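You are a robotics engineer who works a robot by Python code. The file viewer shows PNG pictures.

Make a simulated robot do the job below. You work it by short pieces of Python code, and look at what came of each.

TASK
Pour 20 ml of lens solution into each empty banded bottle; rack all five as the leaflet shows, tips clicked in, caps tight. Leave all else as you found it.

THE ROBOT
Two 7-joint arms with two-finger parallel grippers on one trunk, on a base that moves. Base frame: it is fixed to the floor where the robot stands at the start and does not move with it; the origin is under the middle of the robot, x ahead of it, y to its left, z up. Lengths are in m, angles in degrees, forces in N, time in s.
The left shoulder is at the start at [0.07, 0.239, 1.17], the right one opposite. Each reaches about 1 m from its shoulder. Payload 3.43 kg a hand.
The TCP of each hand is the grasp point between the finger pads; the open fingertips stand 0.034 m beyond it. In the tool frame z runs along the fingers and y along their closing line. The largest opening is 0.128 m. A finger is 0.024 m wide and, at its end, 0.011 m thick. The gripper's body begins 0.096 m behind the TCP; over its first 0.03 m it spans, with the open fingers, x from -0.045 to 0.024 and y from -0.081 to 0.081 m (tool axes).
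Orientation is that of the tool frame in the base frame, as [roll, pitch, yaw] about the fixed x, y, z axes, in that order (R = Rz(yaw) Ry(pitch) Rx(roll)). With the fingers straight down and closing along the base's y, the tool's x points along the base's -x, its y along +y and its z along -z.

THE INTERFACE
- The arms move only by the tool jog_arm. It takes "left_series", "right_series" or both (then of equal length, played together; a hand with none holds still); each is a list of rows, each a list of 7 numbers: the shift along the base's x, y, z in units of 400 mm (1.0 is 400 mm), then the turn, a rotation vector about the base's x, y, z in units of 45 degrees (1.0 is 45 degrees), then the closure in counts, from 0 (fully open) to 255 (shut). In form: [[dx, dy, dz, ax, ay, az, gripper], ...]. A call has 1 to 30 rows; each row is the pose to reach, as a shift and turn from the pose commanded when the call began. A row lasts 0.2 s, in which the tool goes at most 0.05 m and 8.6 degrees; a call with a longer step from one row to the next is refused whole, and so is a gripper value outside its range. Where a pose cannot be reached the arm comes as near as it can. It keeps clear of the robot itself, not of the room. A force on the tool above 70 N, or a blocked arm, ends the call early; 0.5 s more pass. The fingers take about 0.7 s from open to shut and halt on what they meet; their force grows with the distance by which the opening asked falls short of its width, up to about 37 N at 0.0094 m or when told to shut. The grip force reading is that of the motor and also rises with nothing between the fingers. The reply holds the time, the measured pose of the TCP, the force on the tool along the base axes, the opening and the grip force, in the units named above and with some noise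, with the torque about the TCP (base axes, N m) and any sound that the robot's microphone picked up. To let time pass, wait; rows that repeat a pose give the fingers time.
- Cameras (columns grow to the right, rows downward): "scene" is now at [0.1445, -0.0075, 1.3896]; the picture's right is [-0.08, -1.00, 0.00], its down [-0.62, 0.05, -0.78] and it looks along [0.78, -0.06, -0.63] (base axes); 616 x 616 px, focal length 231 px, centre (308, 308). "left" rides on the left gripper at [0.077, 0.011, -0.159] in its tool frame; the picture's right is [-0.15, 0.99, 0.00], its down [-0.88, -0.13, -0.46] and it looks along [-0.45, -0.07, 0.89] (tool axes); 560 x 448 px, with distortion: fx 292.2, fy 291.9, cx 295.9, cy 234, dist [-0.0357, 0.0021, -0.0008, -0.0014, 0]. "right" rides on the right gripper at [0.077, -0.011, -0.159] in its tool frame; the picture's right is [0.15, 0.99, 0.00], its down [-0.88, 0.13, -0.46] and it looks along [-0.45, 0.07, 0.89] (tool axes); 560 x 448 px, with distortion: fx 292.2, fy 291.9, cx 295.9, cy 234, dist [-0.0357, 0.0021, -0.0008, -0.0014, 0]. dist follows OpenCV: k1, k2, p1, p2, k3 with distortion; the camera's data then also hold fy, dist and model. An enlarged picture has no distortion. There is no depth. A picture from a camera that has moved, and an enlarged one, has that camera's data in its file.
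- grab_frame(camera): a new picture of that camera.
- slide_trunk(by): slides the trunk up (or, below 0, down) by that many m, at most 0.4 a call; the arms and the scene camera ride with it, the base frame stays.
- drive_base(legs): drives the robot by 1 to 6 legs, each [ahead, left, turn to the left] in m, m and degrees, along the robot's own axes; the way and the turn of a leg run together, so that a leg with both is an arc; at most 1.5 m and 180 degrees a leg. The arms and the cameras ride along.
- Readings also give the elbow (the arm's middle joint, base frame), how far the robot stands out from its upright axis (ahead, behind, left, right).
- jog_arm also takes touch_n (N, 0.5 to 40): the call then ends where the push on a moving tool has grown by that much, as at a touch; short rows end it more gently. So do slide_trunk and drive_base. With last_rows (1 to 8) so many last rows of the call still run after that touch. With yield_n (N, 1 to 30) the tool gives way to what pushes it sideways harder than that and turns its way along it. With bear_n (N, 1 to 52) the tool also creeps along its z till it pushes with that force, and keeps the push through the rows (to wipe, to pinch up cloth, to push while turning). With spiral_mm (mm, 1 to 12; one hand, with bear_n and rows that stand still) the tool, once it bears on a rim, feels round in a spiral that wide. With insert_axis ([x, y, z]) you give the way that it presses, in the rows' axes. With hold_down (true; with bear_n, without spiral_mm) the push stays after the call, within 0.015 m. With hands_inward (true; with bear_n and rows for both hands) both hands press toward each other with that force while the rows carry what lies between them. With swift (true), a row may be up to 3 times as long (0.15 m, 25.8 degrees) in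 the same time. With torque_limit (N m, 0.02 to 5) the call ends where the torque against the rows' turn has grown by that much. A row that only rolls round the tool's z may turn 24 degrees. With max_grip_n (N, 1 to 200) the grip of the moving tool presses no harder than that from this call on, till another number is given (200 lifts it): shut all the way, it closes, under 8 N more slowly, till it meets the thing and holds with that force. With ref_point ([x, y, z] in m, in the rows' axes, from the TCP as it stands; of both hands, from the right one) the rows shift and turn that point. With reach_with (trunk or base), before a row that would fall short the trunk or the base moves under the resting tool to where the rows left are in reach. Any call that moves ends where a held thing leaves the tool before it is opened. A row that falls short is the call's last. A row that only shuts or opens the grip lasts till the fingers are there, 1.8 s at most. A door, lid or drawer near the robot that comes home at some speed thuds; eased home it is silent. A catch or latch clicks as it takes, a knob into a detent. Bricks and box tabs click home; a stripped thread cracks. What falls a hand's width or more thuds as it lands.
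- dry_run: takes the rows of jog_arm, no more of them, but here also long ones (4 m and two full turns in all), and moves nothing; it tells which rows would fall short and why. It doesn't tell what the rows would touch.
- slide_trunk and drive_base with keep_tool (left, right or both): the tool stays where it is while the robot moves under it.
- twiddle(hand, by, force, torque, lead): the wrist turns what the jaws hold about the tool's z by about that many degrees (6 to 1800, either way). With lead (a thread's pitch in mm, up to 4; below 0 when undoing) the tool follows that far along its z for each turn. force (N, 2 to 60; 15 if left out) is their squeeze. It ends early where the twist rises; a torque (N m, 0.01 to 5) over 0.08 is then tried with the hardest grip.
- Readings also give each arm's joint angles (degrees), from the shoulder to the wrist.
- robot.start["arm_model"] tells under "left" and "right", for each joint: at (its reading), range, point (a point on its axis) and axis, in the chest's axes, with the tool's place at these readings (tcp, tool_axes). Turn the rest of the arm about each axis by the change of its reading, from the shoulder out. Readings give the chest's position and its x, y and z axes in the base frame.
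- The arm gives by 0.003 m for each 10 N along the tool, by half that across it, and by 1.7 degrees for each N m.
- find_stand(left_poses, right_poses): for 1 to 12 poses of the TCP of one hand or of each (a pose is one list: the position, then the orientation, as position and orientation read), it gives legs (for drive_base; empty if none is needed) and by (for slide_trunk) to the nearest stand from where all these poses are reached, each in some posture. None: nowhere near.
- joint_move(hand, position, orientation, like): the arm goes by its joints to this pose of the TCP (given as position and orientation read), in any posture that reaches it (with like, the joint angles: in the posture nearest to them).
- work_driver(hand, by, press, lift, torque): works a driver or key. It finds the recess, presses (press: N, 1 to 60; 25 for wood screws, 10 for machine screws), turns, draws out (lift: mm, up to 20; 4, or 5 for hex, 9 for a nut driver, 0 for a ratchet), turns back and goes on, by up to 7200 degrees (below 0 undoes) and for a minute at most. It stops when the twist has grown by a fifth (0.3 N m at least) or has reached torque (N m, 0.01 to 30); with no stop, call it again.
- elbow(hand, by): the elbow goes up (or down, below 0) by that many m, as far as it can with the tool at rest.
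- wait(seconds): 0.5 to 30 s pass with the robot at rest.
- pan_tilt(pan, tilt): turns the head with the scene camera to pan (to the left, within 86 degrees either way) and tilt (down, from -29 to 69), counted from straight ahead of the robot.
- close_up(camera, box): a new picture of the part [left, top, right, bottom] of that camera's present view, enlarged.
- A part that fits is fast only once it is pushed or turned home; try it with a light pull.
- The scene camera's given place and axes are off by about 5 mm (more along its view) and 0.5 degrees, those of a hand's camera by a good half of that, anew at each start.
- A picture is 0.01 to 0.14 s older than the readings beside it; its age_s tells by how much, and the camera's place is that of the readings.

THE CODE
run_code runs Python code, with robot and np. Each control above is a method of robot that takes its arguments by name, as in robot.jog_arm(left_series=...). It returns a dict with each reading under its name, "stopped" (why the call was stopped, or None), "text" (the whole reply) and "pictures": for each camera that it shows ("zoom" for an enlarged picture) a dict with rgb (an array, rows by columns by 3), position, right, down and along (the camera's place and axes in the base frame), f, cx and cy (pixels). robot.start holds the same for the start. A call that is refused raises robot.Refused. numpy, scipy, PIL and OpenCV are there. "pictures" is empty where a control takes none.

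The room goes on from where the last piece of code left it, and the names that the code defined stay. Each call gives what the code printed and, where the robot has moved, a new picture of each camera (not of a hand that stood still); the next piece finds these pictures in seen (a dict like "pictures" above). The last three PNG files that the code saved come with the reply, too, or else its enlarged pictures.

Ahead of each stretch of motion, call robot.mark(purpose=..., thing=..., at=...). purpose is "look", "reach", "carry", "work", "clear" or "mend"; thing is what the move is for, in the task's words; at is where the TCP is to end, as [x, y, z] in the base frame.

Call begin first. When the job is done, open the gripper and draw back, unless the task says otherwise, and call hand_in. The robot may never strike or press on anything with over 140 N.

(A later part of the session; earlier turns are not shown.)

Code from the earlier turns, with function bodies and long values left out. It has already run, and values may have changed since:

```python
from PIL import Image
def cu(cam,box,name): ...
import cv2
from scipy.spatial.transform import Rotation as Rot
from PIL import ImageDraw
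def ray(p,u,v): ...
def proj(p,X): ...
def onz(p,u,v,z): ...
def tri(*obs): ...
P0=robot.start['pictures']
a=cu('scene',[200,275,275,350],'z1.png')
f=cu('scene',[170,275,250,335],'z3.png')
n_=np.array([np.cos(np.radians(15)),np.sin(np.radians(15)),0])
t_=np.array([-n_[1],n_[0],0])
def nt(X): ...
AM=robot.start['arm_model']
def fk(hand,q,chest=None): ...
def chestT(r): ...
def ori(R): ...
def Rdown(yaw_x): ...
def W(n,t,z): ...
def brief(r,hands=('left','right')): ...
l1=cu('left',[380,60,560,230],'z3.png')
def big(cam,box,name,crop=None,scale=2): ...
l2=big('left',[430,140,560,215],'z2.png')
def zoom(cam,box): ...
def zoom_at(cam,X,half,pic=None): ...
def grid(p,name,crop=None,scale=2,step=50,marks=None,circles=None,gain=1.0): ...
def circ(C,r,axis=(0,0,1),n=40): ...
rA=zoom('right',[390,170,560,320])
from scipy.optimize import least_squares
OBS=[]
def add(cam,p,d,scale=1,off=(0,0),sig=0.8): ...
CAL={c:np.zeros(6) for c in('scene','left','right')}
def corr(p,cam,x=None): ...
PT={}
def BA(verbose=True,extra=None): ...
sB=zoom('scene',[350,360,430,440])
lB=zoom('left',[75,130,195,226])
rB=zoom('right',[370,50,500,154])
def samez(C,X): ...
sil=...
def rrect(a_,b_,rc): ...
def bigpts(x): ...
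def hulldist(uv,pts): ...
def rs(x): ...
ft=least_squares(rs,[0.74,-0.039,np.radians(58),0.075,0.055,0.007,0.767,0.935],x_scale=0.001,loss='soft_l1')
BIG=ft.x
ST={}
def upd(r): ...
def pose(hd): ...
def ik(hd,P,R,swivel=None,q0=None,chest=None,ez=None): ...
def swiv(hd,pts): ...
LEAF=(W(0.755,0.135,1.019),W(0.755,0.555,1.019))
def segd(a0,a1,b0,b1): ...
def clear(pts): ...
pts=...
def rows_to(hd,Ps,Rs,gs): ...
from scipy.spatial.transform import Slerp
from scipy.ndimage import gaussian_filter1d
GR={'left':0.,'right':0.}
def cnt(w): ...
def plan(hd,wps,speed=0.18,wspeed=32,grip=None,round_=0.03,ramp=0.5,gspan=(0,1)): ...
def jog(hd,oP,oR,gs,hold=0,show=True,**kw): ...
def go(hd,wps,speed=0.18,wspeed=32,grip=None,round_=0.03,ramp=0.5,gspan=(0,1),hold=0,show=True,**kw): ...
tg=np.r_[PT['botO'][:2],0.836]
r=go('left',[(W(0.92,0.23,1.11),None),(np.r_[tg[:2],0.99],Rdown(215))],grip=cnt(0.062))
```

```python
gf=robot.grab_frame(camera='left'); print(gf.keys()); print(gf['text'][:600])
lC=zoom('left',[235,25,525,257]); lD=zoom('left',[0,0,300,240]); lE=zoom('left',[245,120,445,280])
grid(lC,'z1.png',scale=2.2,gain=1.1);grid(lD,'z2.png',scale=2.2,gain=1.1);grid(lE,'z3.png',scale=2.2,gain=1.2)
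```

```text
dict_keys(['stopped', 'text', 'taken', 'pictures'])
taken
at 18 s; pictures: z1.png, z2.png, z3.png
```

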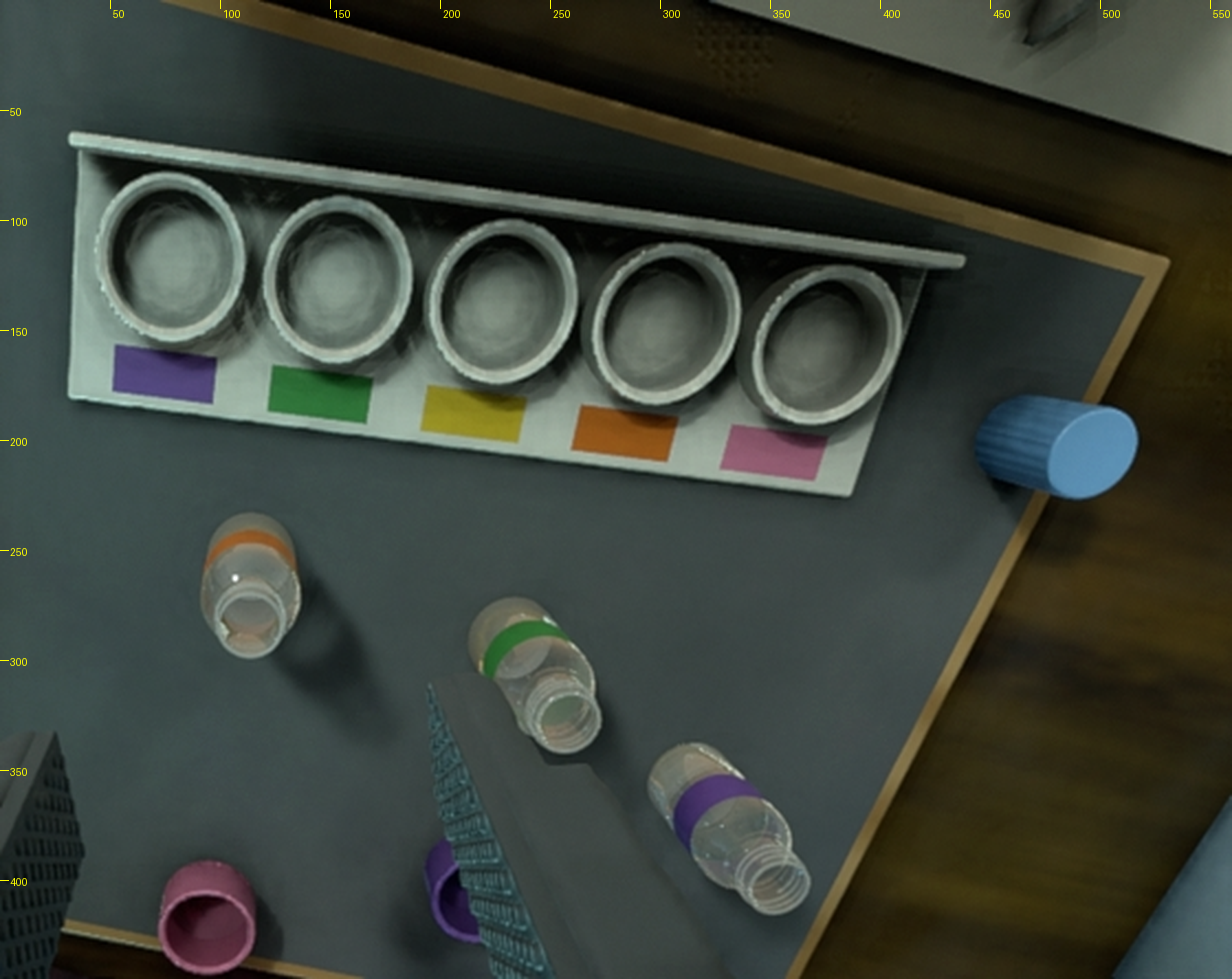

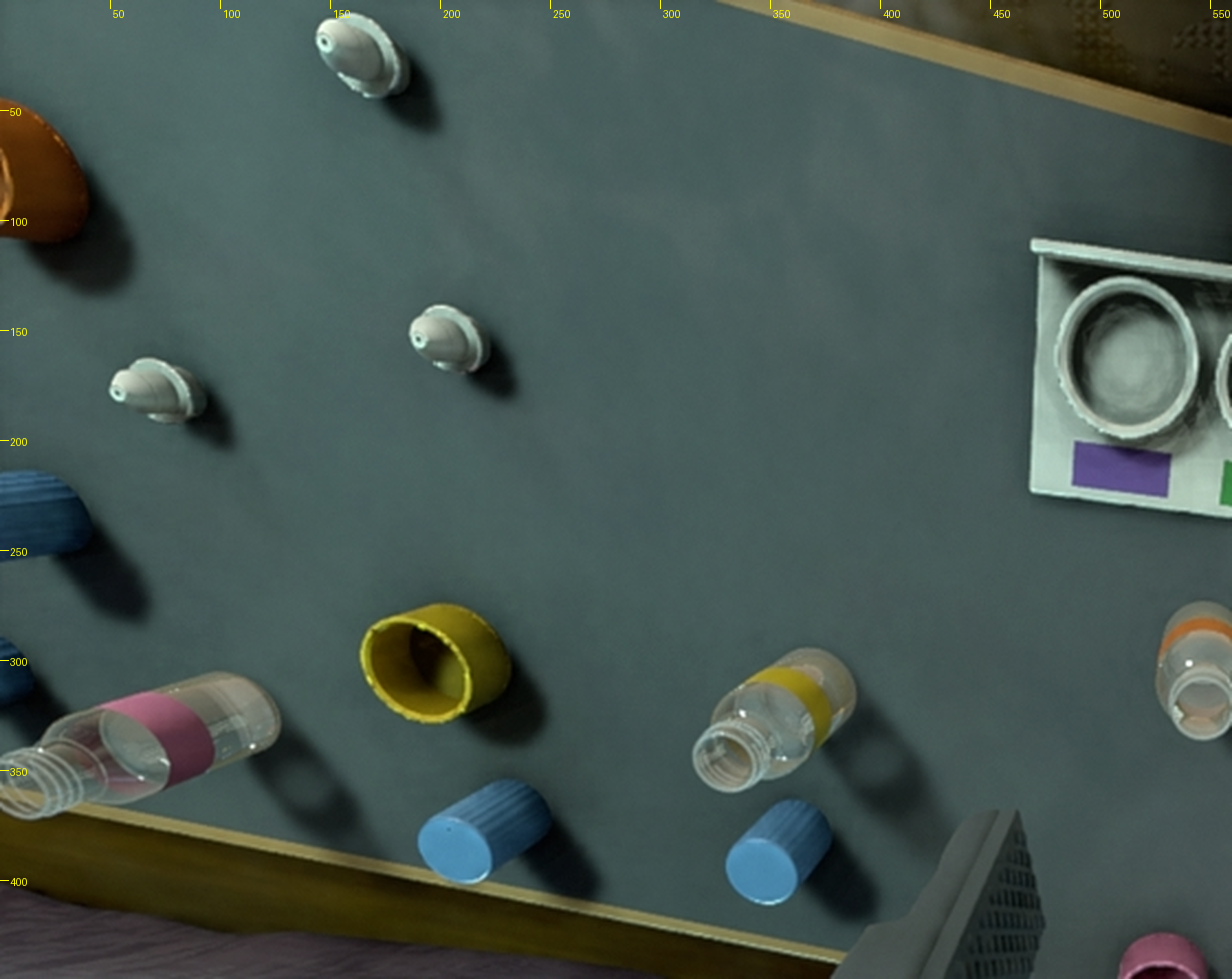

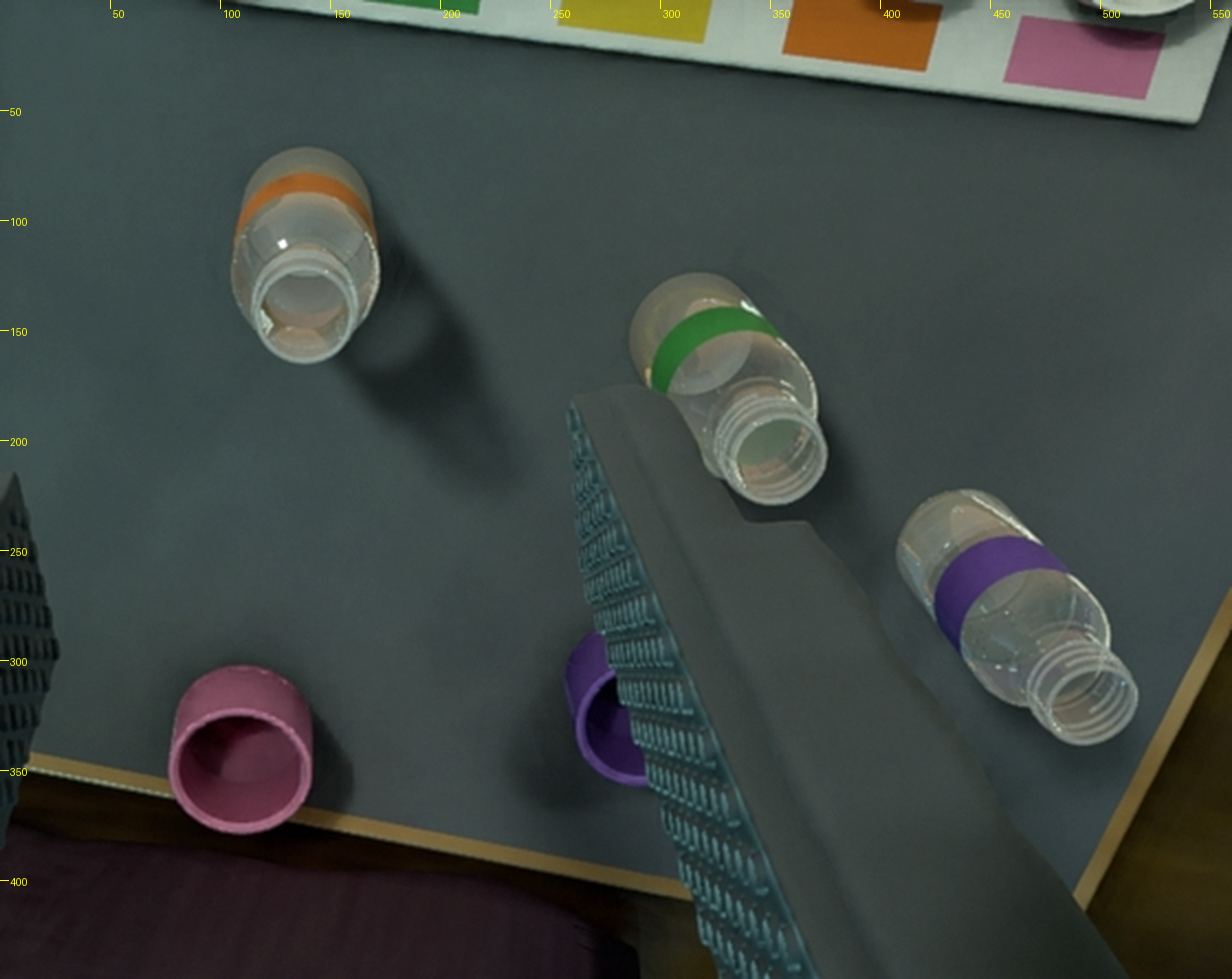

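```python
add('left',lC,dict(s1=(171,257),s2=(338,280),s3=(502,302),s4=(666,324),s5=(826,345),cap5=(1092,452),wR=(69,140),wL=(965,262),pR=(68,398),pL=(851,496),cNL=(1146,277)),2.2,sig=0.6)
add('left',lD,dict(tipB=(325,41),tipC=(419,340),tipD=(118,393),cupY=(416,668),cap2=(455,849),cap1=(761,871),botY=(725,760)),2.2,sig=0.6)
add('left',lE,dict(botO=(305,317),botG=(777,459),botP=(1088,698),cupK=(240,771)),2.2,sig=0.7)
add('left',l1,dict(s1=(141,253),s2=(200,223),s3=(262,193),s4=(326,161),s5=(391,128),cap5=(524,98),wR=(95,241),wL=(429,75),pR=(117,309),pL=(425,160),cNL=(503,17)),1,sig=1.0)
def samez(C,X):
    r=[]
    for grp in (['tipA','tipB','tipC','tipD','tipE'],['cupO','cupY','cupG','cupP','cupK'],['cap1','cap2','cap3','cap4','cap5'],['botG','botO','botP','botY','botK'],['cN','cF','cFL','cNL'],['s1','s2','s3','s4','s5'],['wR','wL'],['pR','pL']):
        z=np.array([X[k][2] for k in grp if k in X]); r+=list((z-z.mean())/0.0002)
    return r
s=BA(extra=samez)
from scipy.ndimage import map_coordinates,gaussian_filter
def rect(p,C,half=0.03,res=0.0001,ax=None):
    ex,ey=(-t_,-n_) if ax is None else ax
    g_=np.arange(-half,half+res/2,res); X=np.array(C)+g_[None,:,None]*ex+g_[:,None,None]*ey
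    uv=proj(p,X.reshape(-1,3)).reshape(len(g_),len(g_),2).astype(np.float32)
    return cv2.remap(p['rgb'],uv[...,0],uv[...,1],cv2.INTER_CUBIC)
def show_rect(items,name,half=0.025,res=0.000125,gain=1.2,cols=3):
    ims=[]
    for p,C,rs_ in items:
        im=Image.fromarray(np.clip(rect(p,C,half,res)*gain,0,255).astype(np.uint8)); d_=ImageDraw.Draw(im); c=half/res
        for r_ in rs_:
            for th in np.linspace(0,2*np.pi,36,endpoint=False):
                x,y=c+r_/res*np.cos(th),c+r_/res*np.sin(th); d_.ellipse([x-1,y-1,x+1,y+1],fill=(255,0,0))
        d_.line([(c-4,c),(c+4,c)],fill=(255,0,0));d_.line([(c,c-4),(c,c+4)],fill=(255,0,0)); ims.append(im)
    w=ims[0].width; out=Image.new('RGB',(w*min(cols,len(ims)),w*int(np.ceil(len(ims)/cols))))
    for i,im in enumerate(ims): out.paste(im,(w*(i%cols),w*(i//cols)))
    out.save(name)
cC,cD,cE=[corr(x,'left') for x in(lC,lD,lE)]
show_rect([(cC,PT['s1'],[0.018,0.0205]),(cC,PT['s5'],[0.018,0.0205]),(cE,PT['cupK'],[0.0145,0.017]),(cE,PT['botO'],[0.007,0.009]),(cC,PT['cap5'],[0.0115]),(cD,PT['cupY'],[0.0145,0.017])],'z1.png')
```

```text
rms 0.5748099908346541 max 2.9385288665208122
scene [-3.5882  1.0212 -7.5788] [0.1561 0.5338 0.51  ] sd [1.8115 2.0363 1.7026] [0.1206 0.1181 0.1184]
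left [ 2.1011 -0.3188  0.7112] [-0.069   0.1401 -0.1937] sd [1.1882 1.3105 1.5777] [0.1071 0.0854 0.109 ]
right [ 0.1016 -0.2849  0.2707] [-0.0998  0.1392  0.1228] sd [1.7655 1.6524 1.72  ] [0.1503 0.1409 0.1345]
bigM [ 0.7387 -0.0378  0.9738] [ 0.7037 -0.2277  0.9738] [1.4 1.4 1.8]
botG [0.8405 0.6197 0.8522] [0.9722 0.381  0.8522] [1.3 1.1 2. ]
botK [1.0238 0.2508 0.8523] [ 1.0538 -0.0227  0.8523] [1.8 1.4 2. ]
botO [0.8559 0.5333 0.8523] [0.9648 0.2936 0.8523] [1.3 1.1 2. ]
botP [0.8542 0.6999 0.8524] [1.0062 0.455  0.8524] [1.4 1.3 2. ]
botY [0.928  0.4235 0.8524] [1.0059 0.1689 0.8524] [1.5 1.2 2. ]
cF [1.0916 0.1743 0.7698] [ 1.0995 -0.1142  0.7698] [2.  1.6 2.1]
cFL [0.9385 0.7913 0.7698] [1.1114 0.5214 0.7698] [1.7 1.6 2.1]
cN [0.824  0.1077 0.7698] [ 0.8238 -0.1093  0.7698] [1.5 1.3 2.1]
cNL [0.6701 0.7256 0.7698] [0.8351 0.5275 0.7698] [1.2 1.3 2.1]
cap1 [0.9807 0.4332 0.8078] [1.0594 0.1646 0.8078] [1.6 1.3 2.1]
cap2 [1.0186 0.3419 0.8078] [1.0723 0.0666 0.8078] [1.7 1.3 2.1]
cap3 [0.9835 0.1909 0.8078] [ 0.9995 -0.0701  0.8078] [1.8 1.4 2.1]
cap4 [1.0453 0.1758 0.8079] [ 1.0552 -0.1007  0.8079] [1.9 1.5 2.1]
cap5 [0.7195 0.722  0.8078] [0.8818 0.5112 0.8078] [1.2 1.3 2.1]
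cupG [0.9261 0.7257 0.7938] [1.0823 0.4613 0.7938] [1.6 1.4 2. ]
cupK [0.9726 0.5751 0.7938] [1.0883 0.3038 0.7938] [1.6 1.3 2. ]
cupO [0.889  0.1816 0.7937] [ 0.9057 -0.0546  0.7937] [1.5 1.3 2. ]
cupP [0.9185 0.6526 0.7938] [1.0561 0.3927 0.7938] [1.6 1.3 2. ]
cupY [0.971  0.3139 0.7938] [1.0191 0.0519 0.7938] [1.6 1.3 2. ]
pL [0.7562 0.6865 0.7771] [0.9082 0.4674 0.7771] [1.2 1.6 2.7]
pR [0.8375 0.4641 0.777 ] [0.9291 0.2315 0.777 ] [1.4 1.1 2.7]
s1 [0.7907 0.4763 0.7906] [0.887  0.2555 0.7906] [1.3 1.1 2.4]
s2 [0.7752 0.519  0.7906] [0.8831 0.3007 0.7906] [1.2 1.  2.4]
s3 [0.7597 0.5616 0.7906] [0.8792 0.3459 0.7906] [1.2 1.1 2.4]
s4 [0.744  0.6048 0.7906] [0.8752 0.3916 0.7906] [1.2 1.2 2.4]
s5 [0.7284 0.6473 0.7906] [0.8711 0.4367 0.7906] [1.2 1.2 2.4]
tipA [0.8304 0.135  0.7936] [ 0.837  -0.0845  0.7936] [1.5 1.2 2. ]
tipB [0.8186 0.2675 0.7936] [0.86   0.0465 0.7936] [1.3 1.1 2. ]
tipC [0.8762 0.2995 0.7936] [0.9239 0.0626 0.7936] [1.4 1.1 2. ]
tipD [0.9284 0.2257 0.7936] [ 0.9552 -0.0223  0.7936] [1.6 1.3 2. ]
tipE [0.9474 0.1481 0.7936] [ 0.9535 -0.1021  0.7936] [1.7 1.4 2. ]
wL [0.6957 0.6673 0.7903] [0.8447 0.4645 0.7903] [1.2 1.4 2.6]
wR [0.7782 0.4416 0.7902] [0.8659 0.2251 0.7902] [1.3 1.1 2.6]
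at 18 s; pictures: z1.png
```

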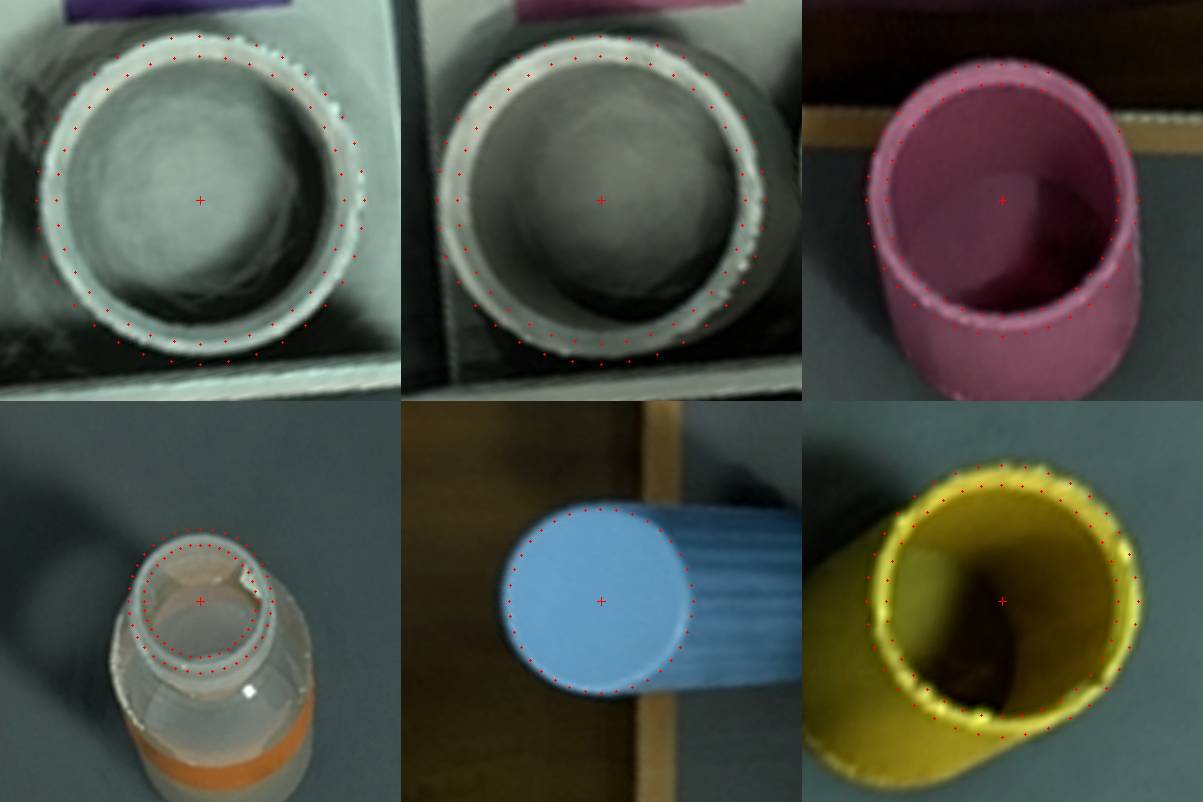

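```python
def camT(p):
    T=np.eye(4); Rm=np.stack([p['right'],p['down'],p['along']],1); U,_,Vt=np.linalg.svd(Rm); T[:3,:3]=U@Vt; T[:3,3]=p['position']; return T
def PT4(P,R): T=np.eye(4);T[:3,:3]=R;T[:3,3]=P;return T
MOUNT={}
for hd in('left','right'):
    T=PT4(robot.start[hd+'_position'],Rot.from_euler('xyz',robot.start[hd+'_orientation'],degrees=True).as_matrix())
    MOUNT[hd]=np.linalg.inv(T)@camT(P0[hd]); print(MOUNT[hd])
print(np.linalg.inv(PT4(*pose('left')))@camT(r['pictures']['left']) if 'left' in r['pictures'] else r['pictures'].keys())
for i in range(4):
    p=robot.grab_frame(camera='left')['pictures']['left']; T=camT(p)@np.linalg.inv(MOUNT['left']); print(T[:3,3],ori(T[:3,:3]))
print(pose('left')[0],ST['left_orientation'])
# side-on rectification of a bottle: vertical plane through its axis, facing the camera
def side(p,C,z0=0.765,z1=0.86,half=0.02,res=0.000125,off=0):
    dv=np.array(C)-p['position'];dv[2]=0;dv/=np.linalg.norm(dv);ex=np.array([dv[1],-dv[0],0])
    xs=np.arange(-half,half,res);zs=np.arange(z1,z0,-res)
    X=np.r_[C[:2],0]+off*dv+xs[None,:,None]*ex+zs[:,None,None]*np.array([0,0,1.])
    uv=proj(p,X.reshape(-1,3)).reshape(len(zs),len(xs),2).astype(np.float32)
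    return cv2.remap(p['rgb'],uv[...,0],uv[...,1],cv2.INTER_CUBIC),ex,dv
def show_side(items,name,z0=0.755,z1=0.865,half=0.019,res=0.000125,gain=1.3):
    ims=[]
    for p,C,rings in items:
        a_,ex,dv=side(p,C,z0,z1,half,res); im=Image.fromarray(np.clip(a_*gain,0,255).astype(np.uint8)); d_=ImageDraw.Draw(im)
        for z in np.arange(np.ceil(z0*100)/100,z1,0.01): y=(z1-z)/res; d_.line([(0,y),(8,y)],fill=(255,255,0)); d_.text((10,y-5),'%.2f'%z,fill=(255,255,0))
        for z,r_ in rings:
            for X in circ(np.r_[C[:2],z],r_,n=28):
                o=p['position']; k=((np.r_[C[:2],0]-o)@dv)/((X-o)@dv); Y=o+k*(X-o)
                x,y=((Y-C)@ex+half)/res,(z1-Y[2])/res; d_.ellipse([x-1,y-1,x+1,y+1],fill=(255,0,0))
        ims.append(im)
    out=Image.new('RGB',(sum(i.width for i in ims),ims[0].height)); x=0
    for im in ims: out.paste(im,(x,0)); x+=im.width
    out.save(name)
rg=[(0.7698,0.0135),(0.803,0.0135),(0.818,0.0135),(0.8523,0.0085)]
show_side([(corr(a,'scene'),PT['botK'],rg),(corr(f,'scene'),PT['botY'],[]),(cD,PT['botK'],rg),(corr(rA,'right'),PT['botY'],[]),(corr(l2,'left'),PT['botP'],[])],'z1.png')
```

```text
[[-0.1446 -0.881  -0.4504  0.0766]
 [ 0.9895 -0.1285 -0.0662  0.0111]
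 [ 0.0004 -0.4552  0.8904 -0.1596]
 [ 0.      0.      0.      1.    ]]
[[ 0.1458 -0.88   -0.4521  0.08  ]
 [ 0.9893  0.1299  0.0664 -0.0105]
 [ 0.0003 -0.4569  0.8895 -0.1589]
 [ 0.      0.      0.      1.    ]]
dict_keys([])
[0.8537 0.5315 0.992 ] [-179.8775    0.3378 -145.0262]
[0.8537 0.5315 0.992 ] [-179.8775    0.3378 -145.0262]
[0.8537 0.5315 0.992 ] [-179.8775    0.3378 -145.0262]
[0.8537 0.5315 0.992 ] [-179.8775    0.3378 -145.0262]
[0.8538 0.5315 0.9922] [180.0, 0.1, -144.9]
at 18 s; pictures: z1.png
```

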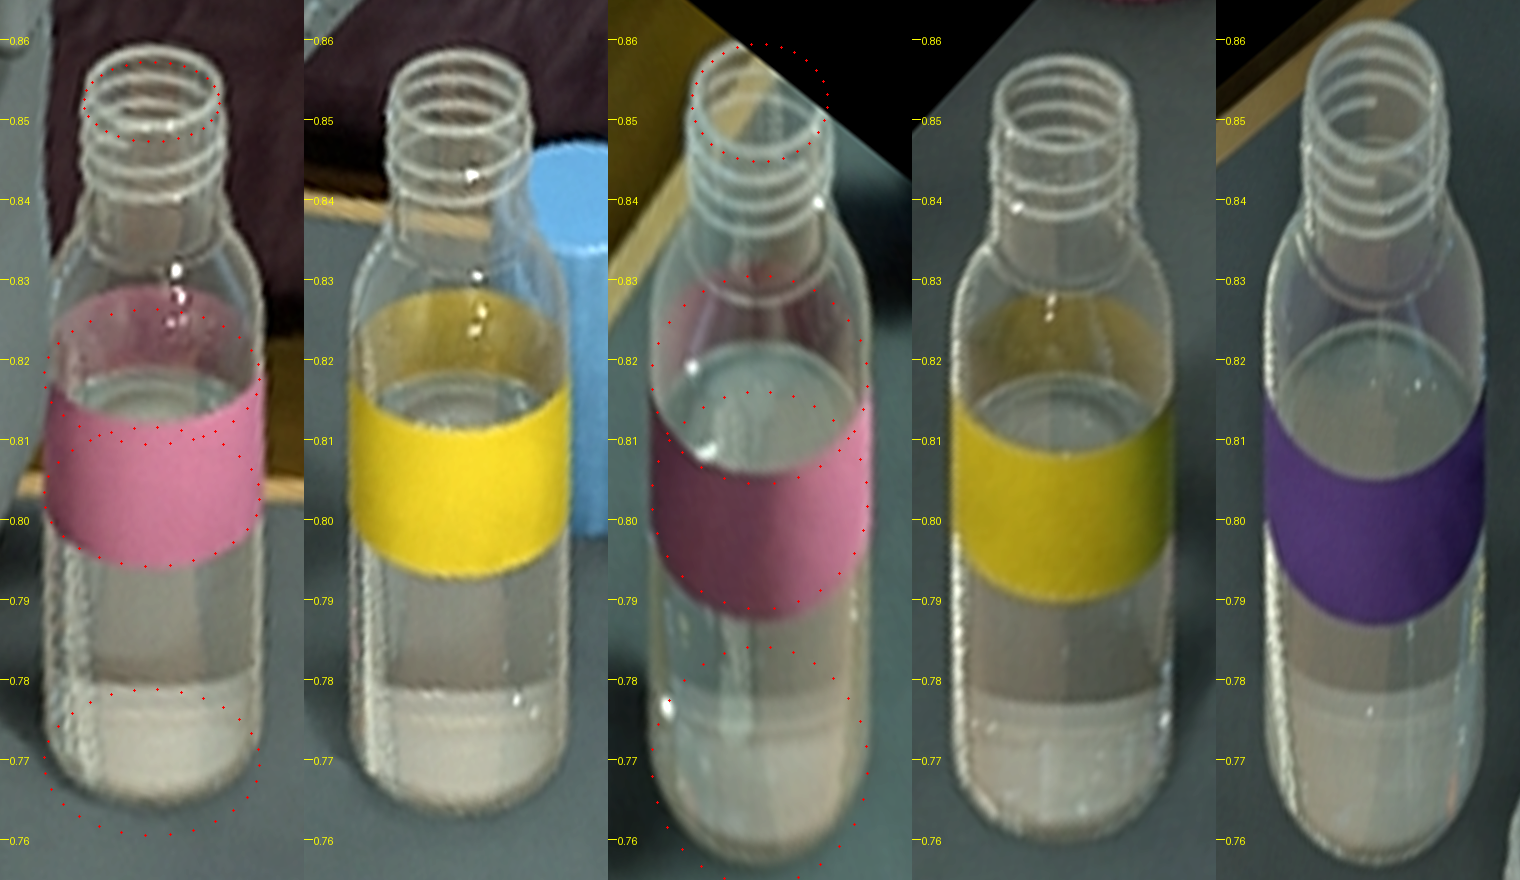

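```python
p=robot.grab_frame(camera='right')['pictures']['right']; print((np.linalg.inv(PT4(*pose('right')))@camT(p))[:3])
p=robot.grab_frame(camera='left')['pictures']['left']; print((np.linalg.inv(PT4(*pose('left')))@camT(p))[:3])
tg=np.r_[PT['botO'][:2],0.837]
r=go('left',[(tg,Rdown(215))],speed=0.13,grip=cnt(0.05))
print(r['pictures'].keys()); print((np.linalg.inv(PT4(*pose('left')))@camT(r['pictures']['left']))[:3])
lF=zoom('left',[205,140,385,284]); cF=corr(lF,'left')
grid(cF,'z1.png',scale=2,gain=1.2,circles=[(PT['botO'],0.0085)])
lG=zoom('left',[180,0,560,200]); grid(corr(lG,'left'),'z2.png',scale=2,circles=[(PT[k],0.0185) for k in('s1','s2','s3')]+[(PT['botG'],0.0085)])
```

```text
[[ 0.144  -0.881  -0.4507  0.0804]
 [ 0.9896  0.128   0.0659 -0.0099]
 [-0.0004 -0.4555  0.8903 -0.158 ]]
[[-0.1468 -0.8789 -0.4539  0.0773]
 [ 0.9892 -0.1295 -0.0691  0.0116]
 [ 0.0019 -0.4592  0.8884 -0.159 ]]
t=19.7 stopped=None
 left: pos=[0.8557 0.5346 0.8376] nt=[0.9649 0.2949 0.8376] ori=[-180.0, -0.2, -145.0] F=[0.5, 0.0, 0.1] T=[0.04, 0.03, 0.03] w=0.0501 g=0.1
   q=[61.5, 52.7, -81.1, 77.3, 76.1, -72.7, 46.1] elbow=[0.6605 0.407  1.1818]
   err mm [-0.2  1.3  0.6] swivel 92 leaflet clear 0.077 chest z 1.314 {}
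dict_keys([])
Traceback (most recent call last):
  File "code21", line 6, in <module>
    print(r['pictures'].keys()); print((np.linalg.inv(PT4(*pose('left')))@camT(r['pictures']['left']))[:3])
                                                                               ~~~~~~~~~~~~~^^^^^^^^
KeyError: 'left'
at 20 s; pictures: scene, left
```

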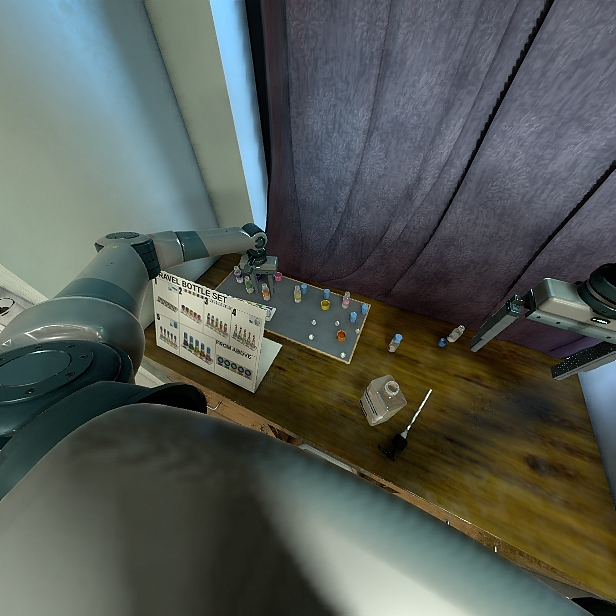

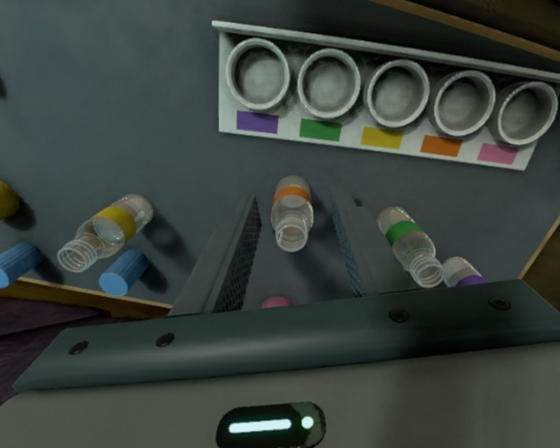

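```python
MS={'left':[MOUNT['left']],'right':[MOUNT['right']]}
MS['left'].append(np.array([[-0.1468,-0.8789,-0.4539,0.0773],[0.9892,-0.1295,-0.0691,0.0116],[0.0019,-0.4592,0.8884,-0.159],[0,0,0,1]]))
MS['right'].append(np.array([[0.144,-0.881,-0.4507,0.0804],[0.9896,0.128,0.0659,-0.0099],[-0.0004,-0.4555,0.8903,-0.158],[0,0,0,1]]))
def rawpose(hd): return np.array(ST[hd+'_position']),Rot.from_euler('xyz',ST[hd+'_orientation'],degrees=True).as_matrix()
CUR={}
def sync(hands=('left','right'),learn=True):
    for hd in hands:
        p=robot.grab_frame(camera=hd)['pictures'][hd]; CUR[hd]=p
        if learn:
            M=np.linalg.inv(PT4(*rawpose(hd)))@camT(p)
            if np.linalg.norm(M[:3,3]-MOUNT[hd][:3,3])<0.003: MS[hd].append(M)
            T=np.eye(4);T[:3,:3]=Rot.from_matrix([m[:3,:3] for m in MS[hd]]).mean().as_matrix();T[:3,3]=np.mean([m[:3,3] for m in MS[hd]],0);MOUNT[hd]=T
def tool_of(p,hd): T=camT(p)@np.linalg.inv(MOUNT[hd]); return T[:3,3],T[:3,:3]
sync()
for hd in MS: print(hd,[m[:3,3] for m in MS[hd]], tool_of(CUR[hd],hd)[0],rawpose(hd)[0])
lF=zoom('left',[205,140,385,284]); cF=corr(lF,'left')
grid(cF,'z1.png',scale=2,gain=1.2,circles=[(PT['botO'],0.0085)])
lG=zoom('left',[200,10,560,298]); grid(corr(lG,'left'),'z2.png',scale=2.2,circles=[(PT[k],0.0185) for k in('s1','s2','s3','s4','s5')]+[(PT['botG'],0.0085)])
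lH=zoom('left',[0,160,190,312]); grid(corr(lH,'left'),'z3.png',scale=2,circles=[(PT['botY'],0.0085),(PT['cap1'],0.012)])
```

```text
left [array([ 0.0766,  0.0111, -0.1596]), array([ 0.0773,  0.0116, -0.159 ]), array([ 0.0775,  0.0109, -0.1582])] [0.8555 0.534  0.8369] [0.8557 0.5346 0.8376]
right [array([ 0.08  , -0.0105, -0.1589]), array([ 0.0804, -0.0099, -0.158 ]), array([ 0.0805, -0.01  , -0.158 ])] [ 0.8651 -0.1856  1.1435] [ 0.8654 -0.1856  1.1438]
at 20 s; pictures: z1.png, z2.png, z3.png
```

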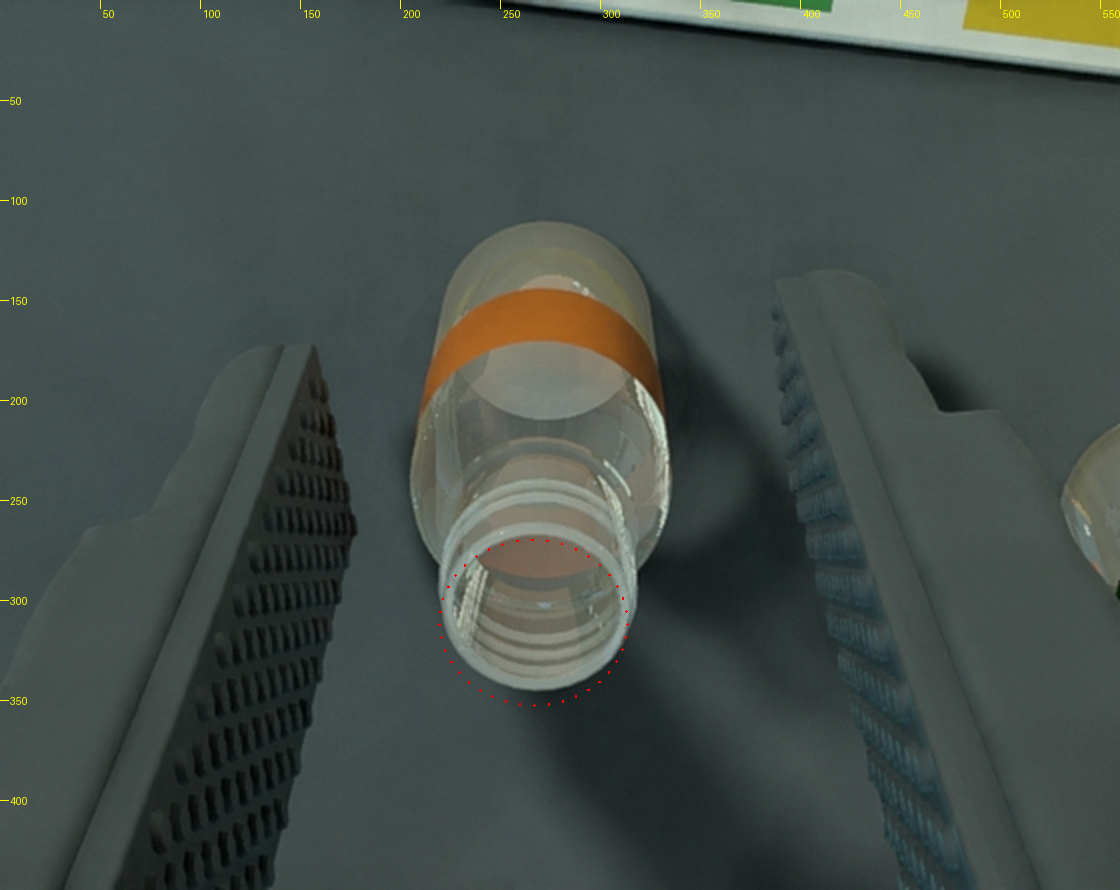

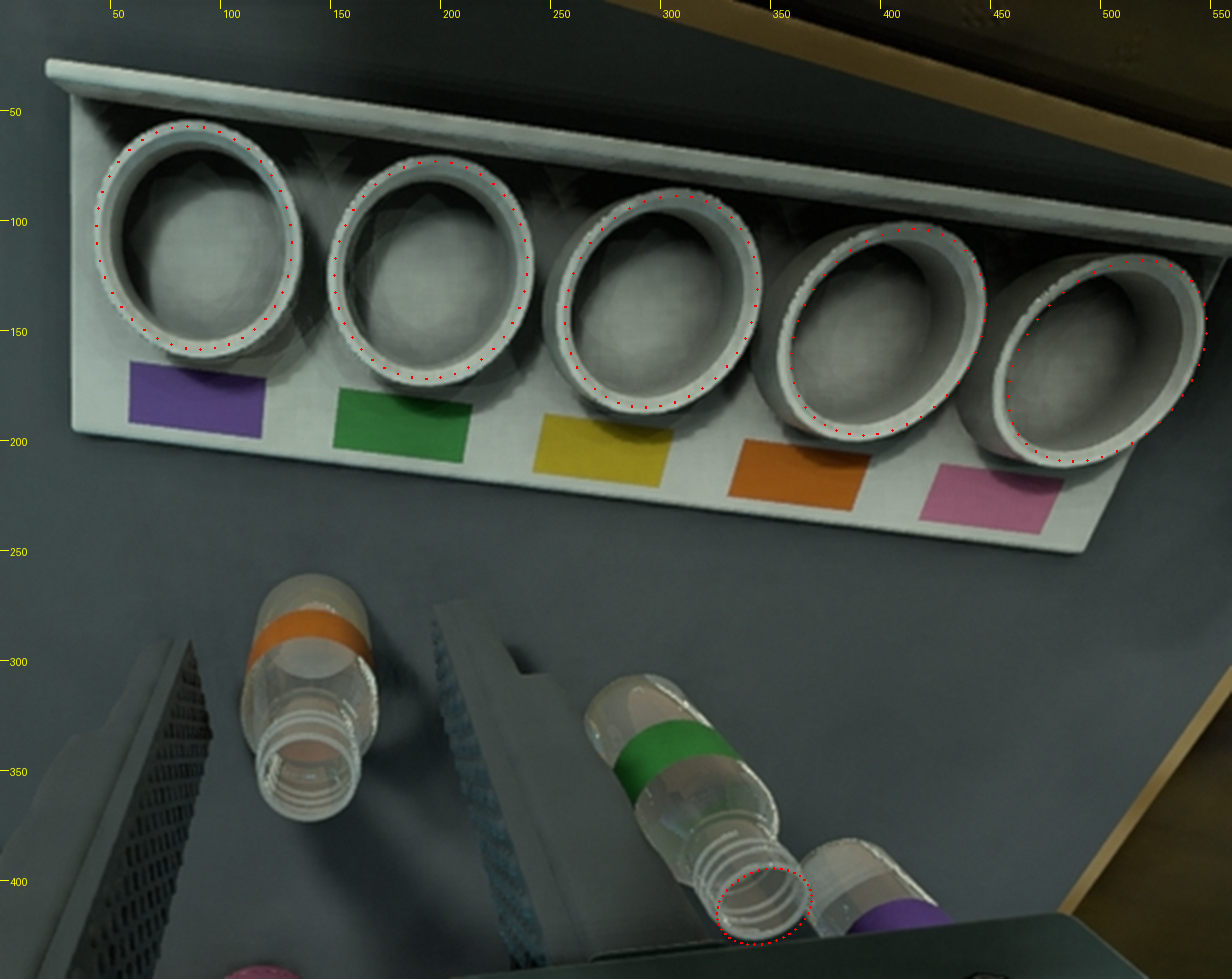

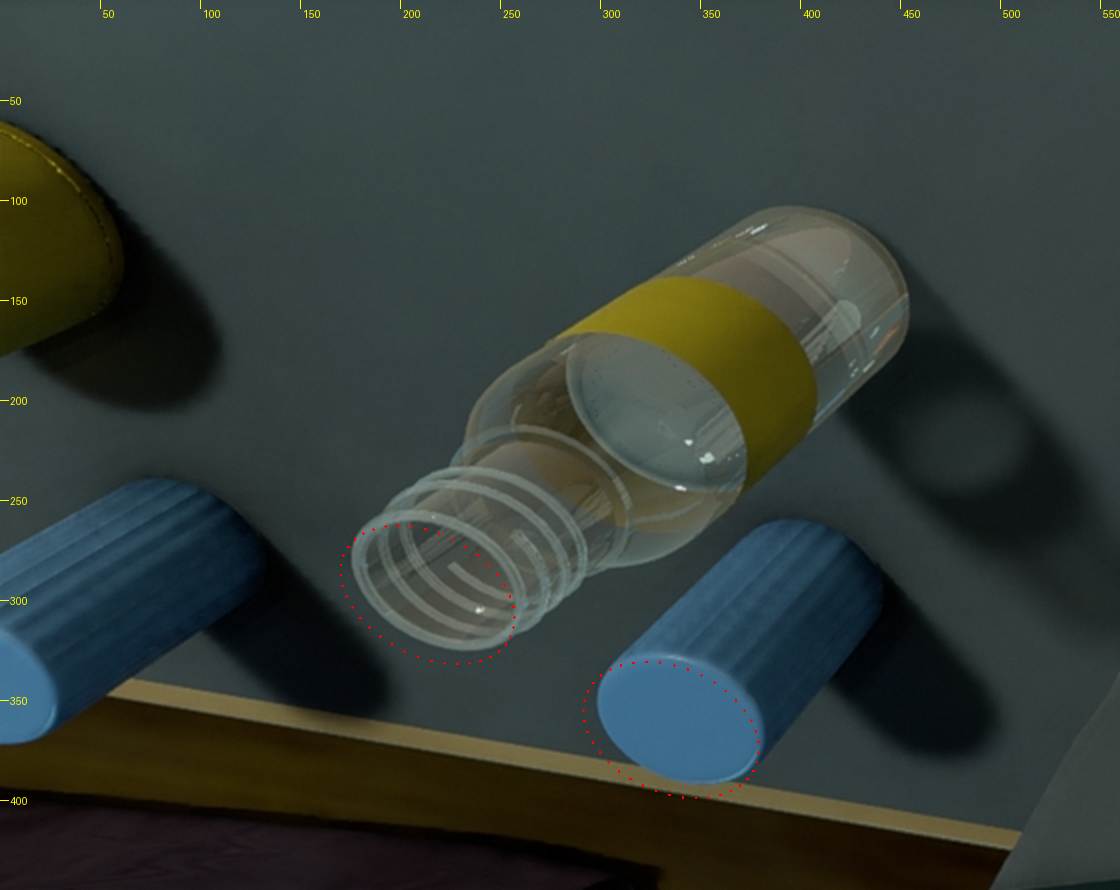

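```python
add('left',lF,dict(botO=(539,607)),2,sig=0.8)
add('left',lG,dict(s1=(198,238),s2=(431,270),s3=(660,300),s4=(881,330),s5=(1100,359),wR=(48,68),pR=(72,430),pL=(1083,551),botG=(762,902)),2.2,sig=0.7)
add('left',lH,dict(botY=(438,580),cap1=(680,718)),2,sig=0.8)
Pt,Rt=tool_of(lF,'left')
FING=[(lF,Pt,Rt,np.array([(315,346),(777,280),(357,525)])/2,0.0501)]
def fingers(C):
    r=[]
    for p,Pt,Rt,uv,w in FING:
        q=corr(p,'left',C['left']); L_=[]
        for u,v in uv:
            o,d_=ray(q,u,v); o=Rt.T@(o-Pt); d_=Rt.T@d_; L_.append(o+d_*(0.034-o[2])/d_[2])
        r+=[(L_[0][1]+L_[1][1])/2/0.0002,(L_[0][0]-L_[1][0])/0.0003]
        fingers.L=np.array(L_)
    return r
fingers(CAL); print(fingers.L*1000)
s=BA(extra=lambda C,X:list(samez(C,X))+fingers(C)); fingers(CAL); print(fingers.L*1000)
print('bottle in tool',Rt.T@(PT['botO']-Pt)*1000)
```

```text
[[ 12.4255 -24.5525  34.    ]
 [ 12.7167  27.7215  34.    ]
 [-10.2056 -24.2112  34.    ]]
rms 0.6047619271611223 max 3.5636276576531714
scene [-1.5909  0.9329 -8.0041] [0.1059 0.5256 0.6004] sd [1.6425 1.9762 1.6766] [0.1157 0.1061 0.1039]
left [0.696  1.9113 1.6429] [ 0.1205  0.1481 -0.1195] sd [0.2985 1.2157 1.6326] [0.0804 0.0719 0.0864]
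right [-1.7842 -0.5545  0.5538] [-0.0742  0.0639  0.1734] sd [1.5338 1.5835 1.6784] [0.1474 0.1309 0.1297]
bigM [ 0.7395 -0.0396  0.9729] [ 0.7041 -0.2296  0.9729] [1.3 0.8 1.9]
botG [0.8427 0.6199 0.8503] [0.9744 0.3807 0.8503] [0.9 0.8 1.9]
botK [1.0256 0.2492 0.8504] [ 1.0552 -0.0247  0.8504] [1.5 0.8 1.9]
botO [0.8578 0.533  0.8503] [0.9665 0.2928 0.8503] [0.9 0.7 1.9]
botP [0.8564 0.7004 0.8504] [1.0085 0.4549 0.8504] [0.9 1.  1.9]
botY [0.9299 0.4226 0.8504] [1.0076 0.1675 0.8504] [1.1 0.6 1.9]
cF [1.0932 0.1725 0.7677] [ 1.1006 -0.1163  0.7677] [1.8 0.9 2. ]
cFL [0.9409 0.7918 0.7677] [1.1138 0.5213 0.7677] [1.2 1.5 2. ]
cN [0.8251 0.106  0.7677] [ 0.8244 -0.1111  0.7677] [1.3 0.7 2. ]
cNL [0.6708 0.7264 0.7677] [0.8359 0.528  0.7677] [0.7 1.1 2. ]
cap1 [0.9827 0.4324 0.8054] [1.0611 0.1633 0.8054] [1.2 0.7 1.9]
cap2 [1.0207 0.3407 0.8055] [1.0741 0.0649 0.8055] [1.4 0.8 2. ]
cap3 [0.9853 0.1894 0.8055] [ 1.0008 -0.0721  0.8055] [1.5 0.7 2. ]
cap4 [1.0472 0.1741 0.8055] [ 1.0566 -0.1029  0.8055] [1.6 0.8 2. ]
cap5 [0.7205 0.7229 0.8055] [0.8831 0.5118 0.8055] [0.8 1.  2. ]
cupG [0.9283 0.7259 0.7917] [1.0846 0.4609 0.7917] [1.1 1.2 2. ]
cupK [0.9748 0.5747 0.7917] [1.0903 0.3028 0.7917] [1.2 0.9 2. ]
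cupO [0.8903 0.1801 0.7917] [ 0.9066 -0.0565  0.7917] [1.3 0.6 2. ]
cupP [0.9206 0.6526 0.7917] [1.0582 0.3921 0.7917] [1.1 1.1 2. ]
cupY [0.9727 0.3126 0.7917] [1.0205 0.0502 0.7917] [1.3 0.7 2. ]
pL [0.7572 0.6885 0.7716] [0.9096 0.469  0.7716] [0.8 1.2 2.3]
pR [0.8394 0.4634 0.7716] [0.9308 0.2304 0.7716] [1.  0.7 2.3]
s1 [0.7918 0.4757 0.7868] [0.888  0.2546 0.7868] [0.9 0.6 2.1]
s2 [0.7763 0.5188 0.7868] [0.8841 0.3002 0.7868] [0.8 0.6 2.1]
s3 [0.7606 0.5619 0.7868] [0.8801 0.3459 0.7868] [0.8 0.7 2.1]
s4 [0.745  0.6051 0.7868] [0.8762 0.3916 0.7868] [0.8 0.8 2.1]
s5 [0.7292 0.6483 0.7868] [0.8721 0.4375 0.7868] [0.8 0.9 2.1]
tipA [0.8315 0.1334 0.7918] [ 0.8377 -0.0863  0.7918] [1.3 0.6 1.9]
tipB [0.8198 0.2662 0.7918] [0.8608 0.0449 0.7918] [1.1 0.6 1.9]
tipC [0.8776 0.2983 0.7918] [0.9249 0.061  0.7918] [1.2 0.6 1.9]
tipD [0.9299 0.2242 0.7917] [ 0.9562 -0.0241  0.7917] [1.3 0.7 1.9]
tipE [0.9487 0.1464 0.7917] [ 0.9542 -0.1041  0.7917] [1.5 0.7 1.9]
wL [0.6961 0.6686 0.7864] [0.8454 0.4657 0.7864] [0.8 1.1 2.3]
wR [0.7792 0.4408 0.7863] [0.8668 0.2241 0.7863] [0.9 0.6 2.3]
[[ 10.916  -26.126   34.    ]
 [ 11.1293  26.1379  34.    ]
 [-11.6768 -25.7956  34.    ]]
bottle in tool [ -1.263   -2.0826 -13.4317]
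at 20 s; pictures: none, as the robot has not moved
```

```python
def pose(hd): return tool_of(CUR[hd],hd)
FACE=np.array([W(0.60+0.155*u,t,0.765+0.254*u) for u in np.linspace(0,1,20) for t in np.linspace(0.135,0.555,30)])
def clear(pts):
    d1=np.linalg.norm(np.linspace(pts[3],pts[5],20)[:,None]-FACE[None],axis=2).min(1)-np.linspace(0.06,0.04,20)
    d2=np.linalg.norm(np.linspace(pts[1],pts[3],20)[:,None]-FACE[None],axis=2).min()-0.065
    return round(float(min(d1.min(),d2)),3)
def report(r,hd,tgt=None):
    P,R=pose(hd); T,pts=fk(hd,ST[hd+'_joint angles'],chestT(ST))
    extra=[l for l in r['text'].split('\n') if not any(l.startswith(x) for x in('t:','left_','right_','trunk','robot x','stands out','chest','head pan','left joints','right joints'))]
    print(f"t={r['t']} {hd} P={P} nt={nt(P)} ori={ori(R).round(2)} F={r[hd+'_wrist_force']} T={r[hd+'_torque']} w={r[hd+'_gripper_width']} g={r[hd+'_grasp_force']}"+(f" err={((P-tgt)*1000).round(1)}" if tgt is not None else ''))
    print(f"    q={r[hd+'_joint angles']} swivel={swiv(hd,pts):.0f} elbow={nt(pts[3])} clear={clear(pts)} chestz={ST['chest position'][2]} stopped={r['stopped']} {extra if extra else ''}")
def jog(hd,oP,oR,gs,hold=0,show=True,**kw):
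    oP=list(oP)+[oP[-1]]*hold; oR=list(oR)+[oR[-1]]*hold; gs=list(gs)+[gs[-1]]*hold
    nchunk=int(np.ceil(len(oP)/30)); per=int(np.ceil(len(oP)/nchunk))
    for i in range(0,len(oP),per):
        r=upd(robot.jog_arm(**{hd+'_series':rows_to(hd,oP[i:i+per],oR[i:i+per],gs[i:i+per])},**kw))
        GR[hd]=float(gs[i:i+per][-1]); sync((hd,))
        if r['stopped']: break
    if show: report(r,hd,oP[-1])
    return r
def trunk(by,hd='left',**kw):
    r=upd(robot.slide_trunk(by=by,**kw)); sync(); report(r,hd); return r
def mark(p,th,at): robot.mark(purpose=p,thing=th,at=[round(float(x),4) for x in at])
P,R=pose('left'); tg=np.r_[PT['botO'][:2],0.836]
r=jog('left',[tg,tg,tg],[Rdown(215)]*3,[GR['left'],255,255],max_grip_n=12)
lI=zoom('left',[205,140,385,284]); Pt,Rt=pose('left')
grid(corr(lI,'left'),'z1.png',scale=2,gain=1.2,circles=[(PT['botO'],0.0085)],marks=[Pt+Rt@np.array([0,0,z]) for z in(-0.0143,0.034,0.068)])
```

```text
t=21.9 left P=[0.8582 0.5329 0.836 ] nt=[0.9669 0.2926 0.836 ] ori=[ 179.93    0.27 -144.95] F=[-0.7, 0.0, 1.1] T=[-0.01, -0.03, 0.0] w=0.027 g=10.7 err=[ 0.4 -0.2 -0. ]
    q=[61.4, 52.4, -81.0, 77.2, 75.5, -72.3, 46.4] swivel=92 elbow=[0.661  0.4053 1.1813] clear=0.07 chestz=1.314 stopped=None
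at 22 s; pictures: scene, left, z1.png
```

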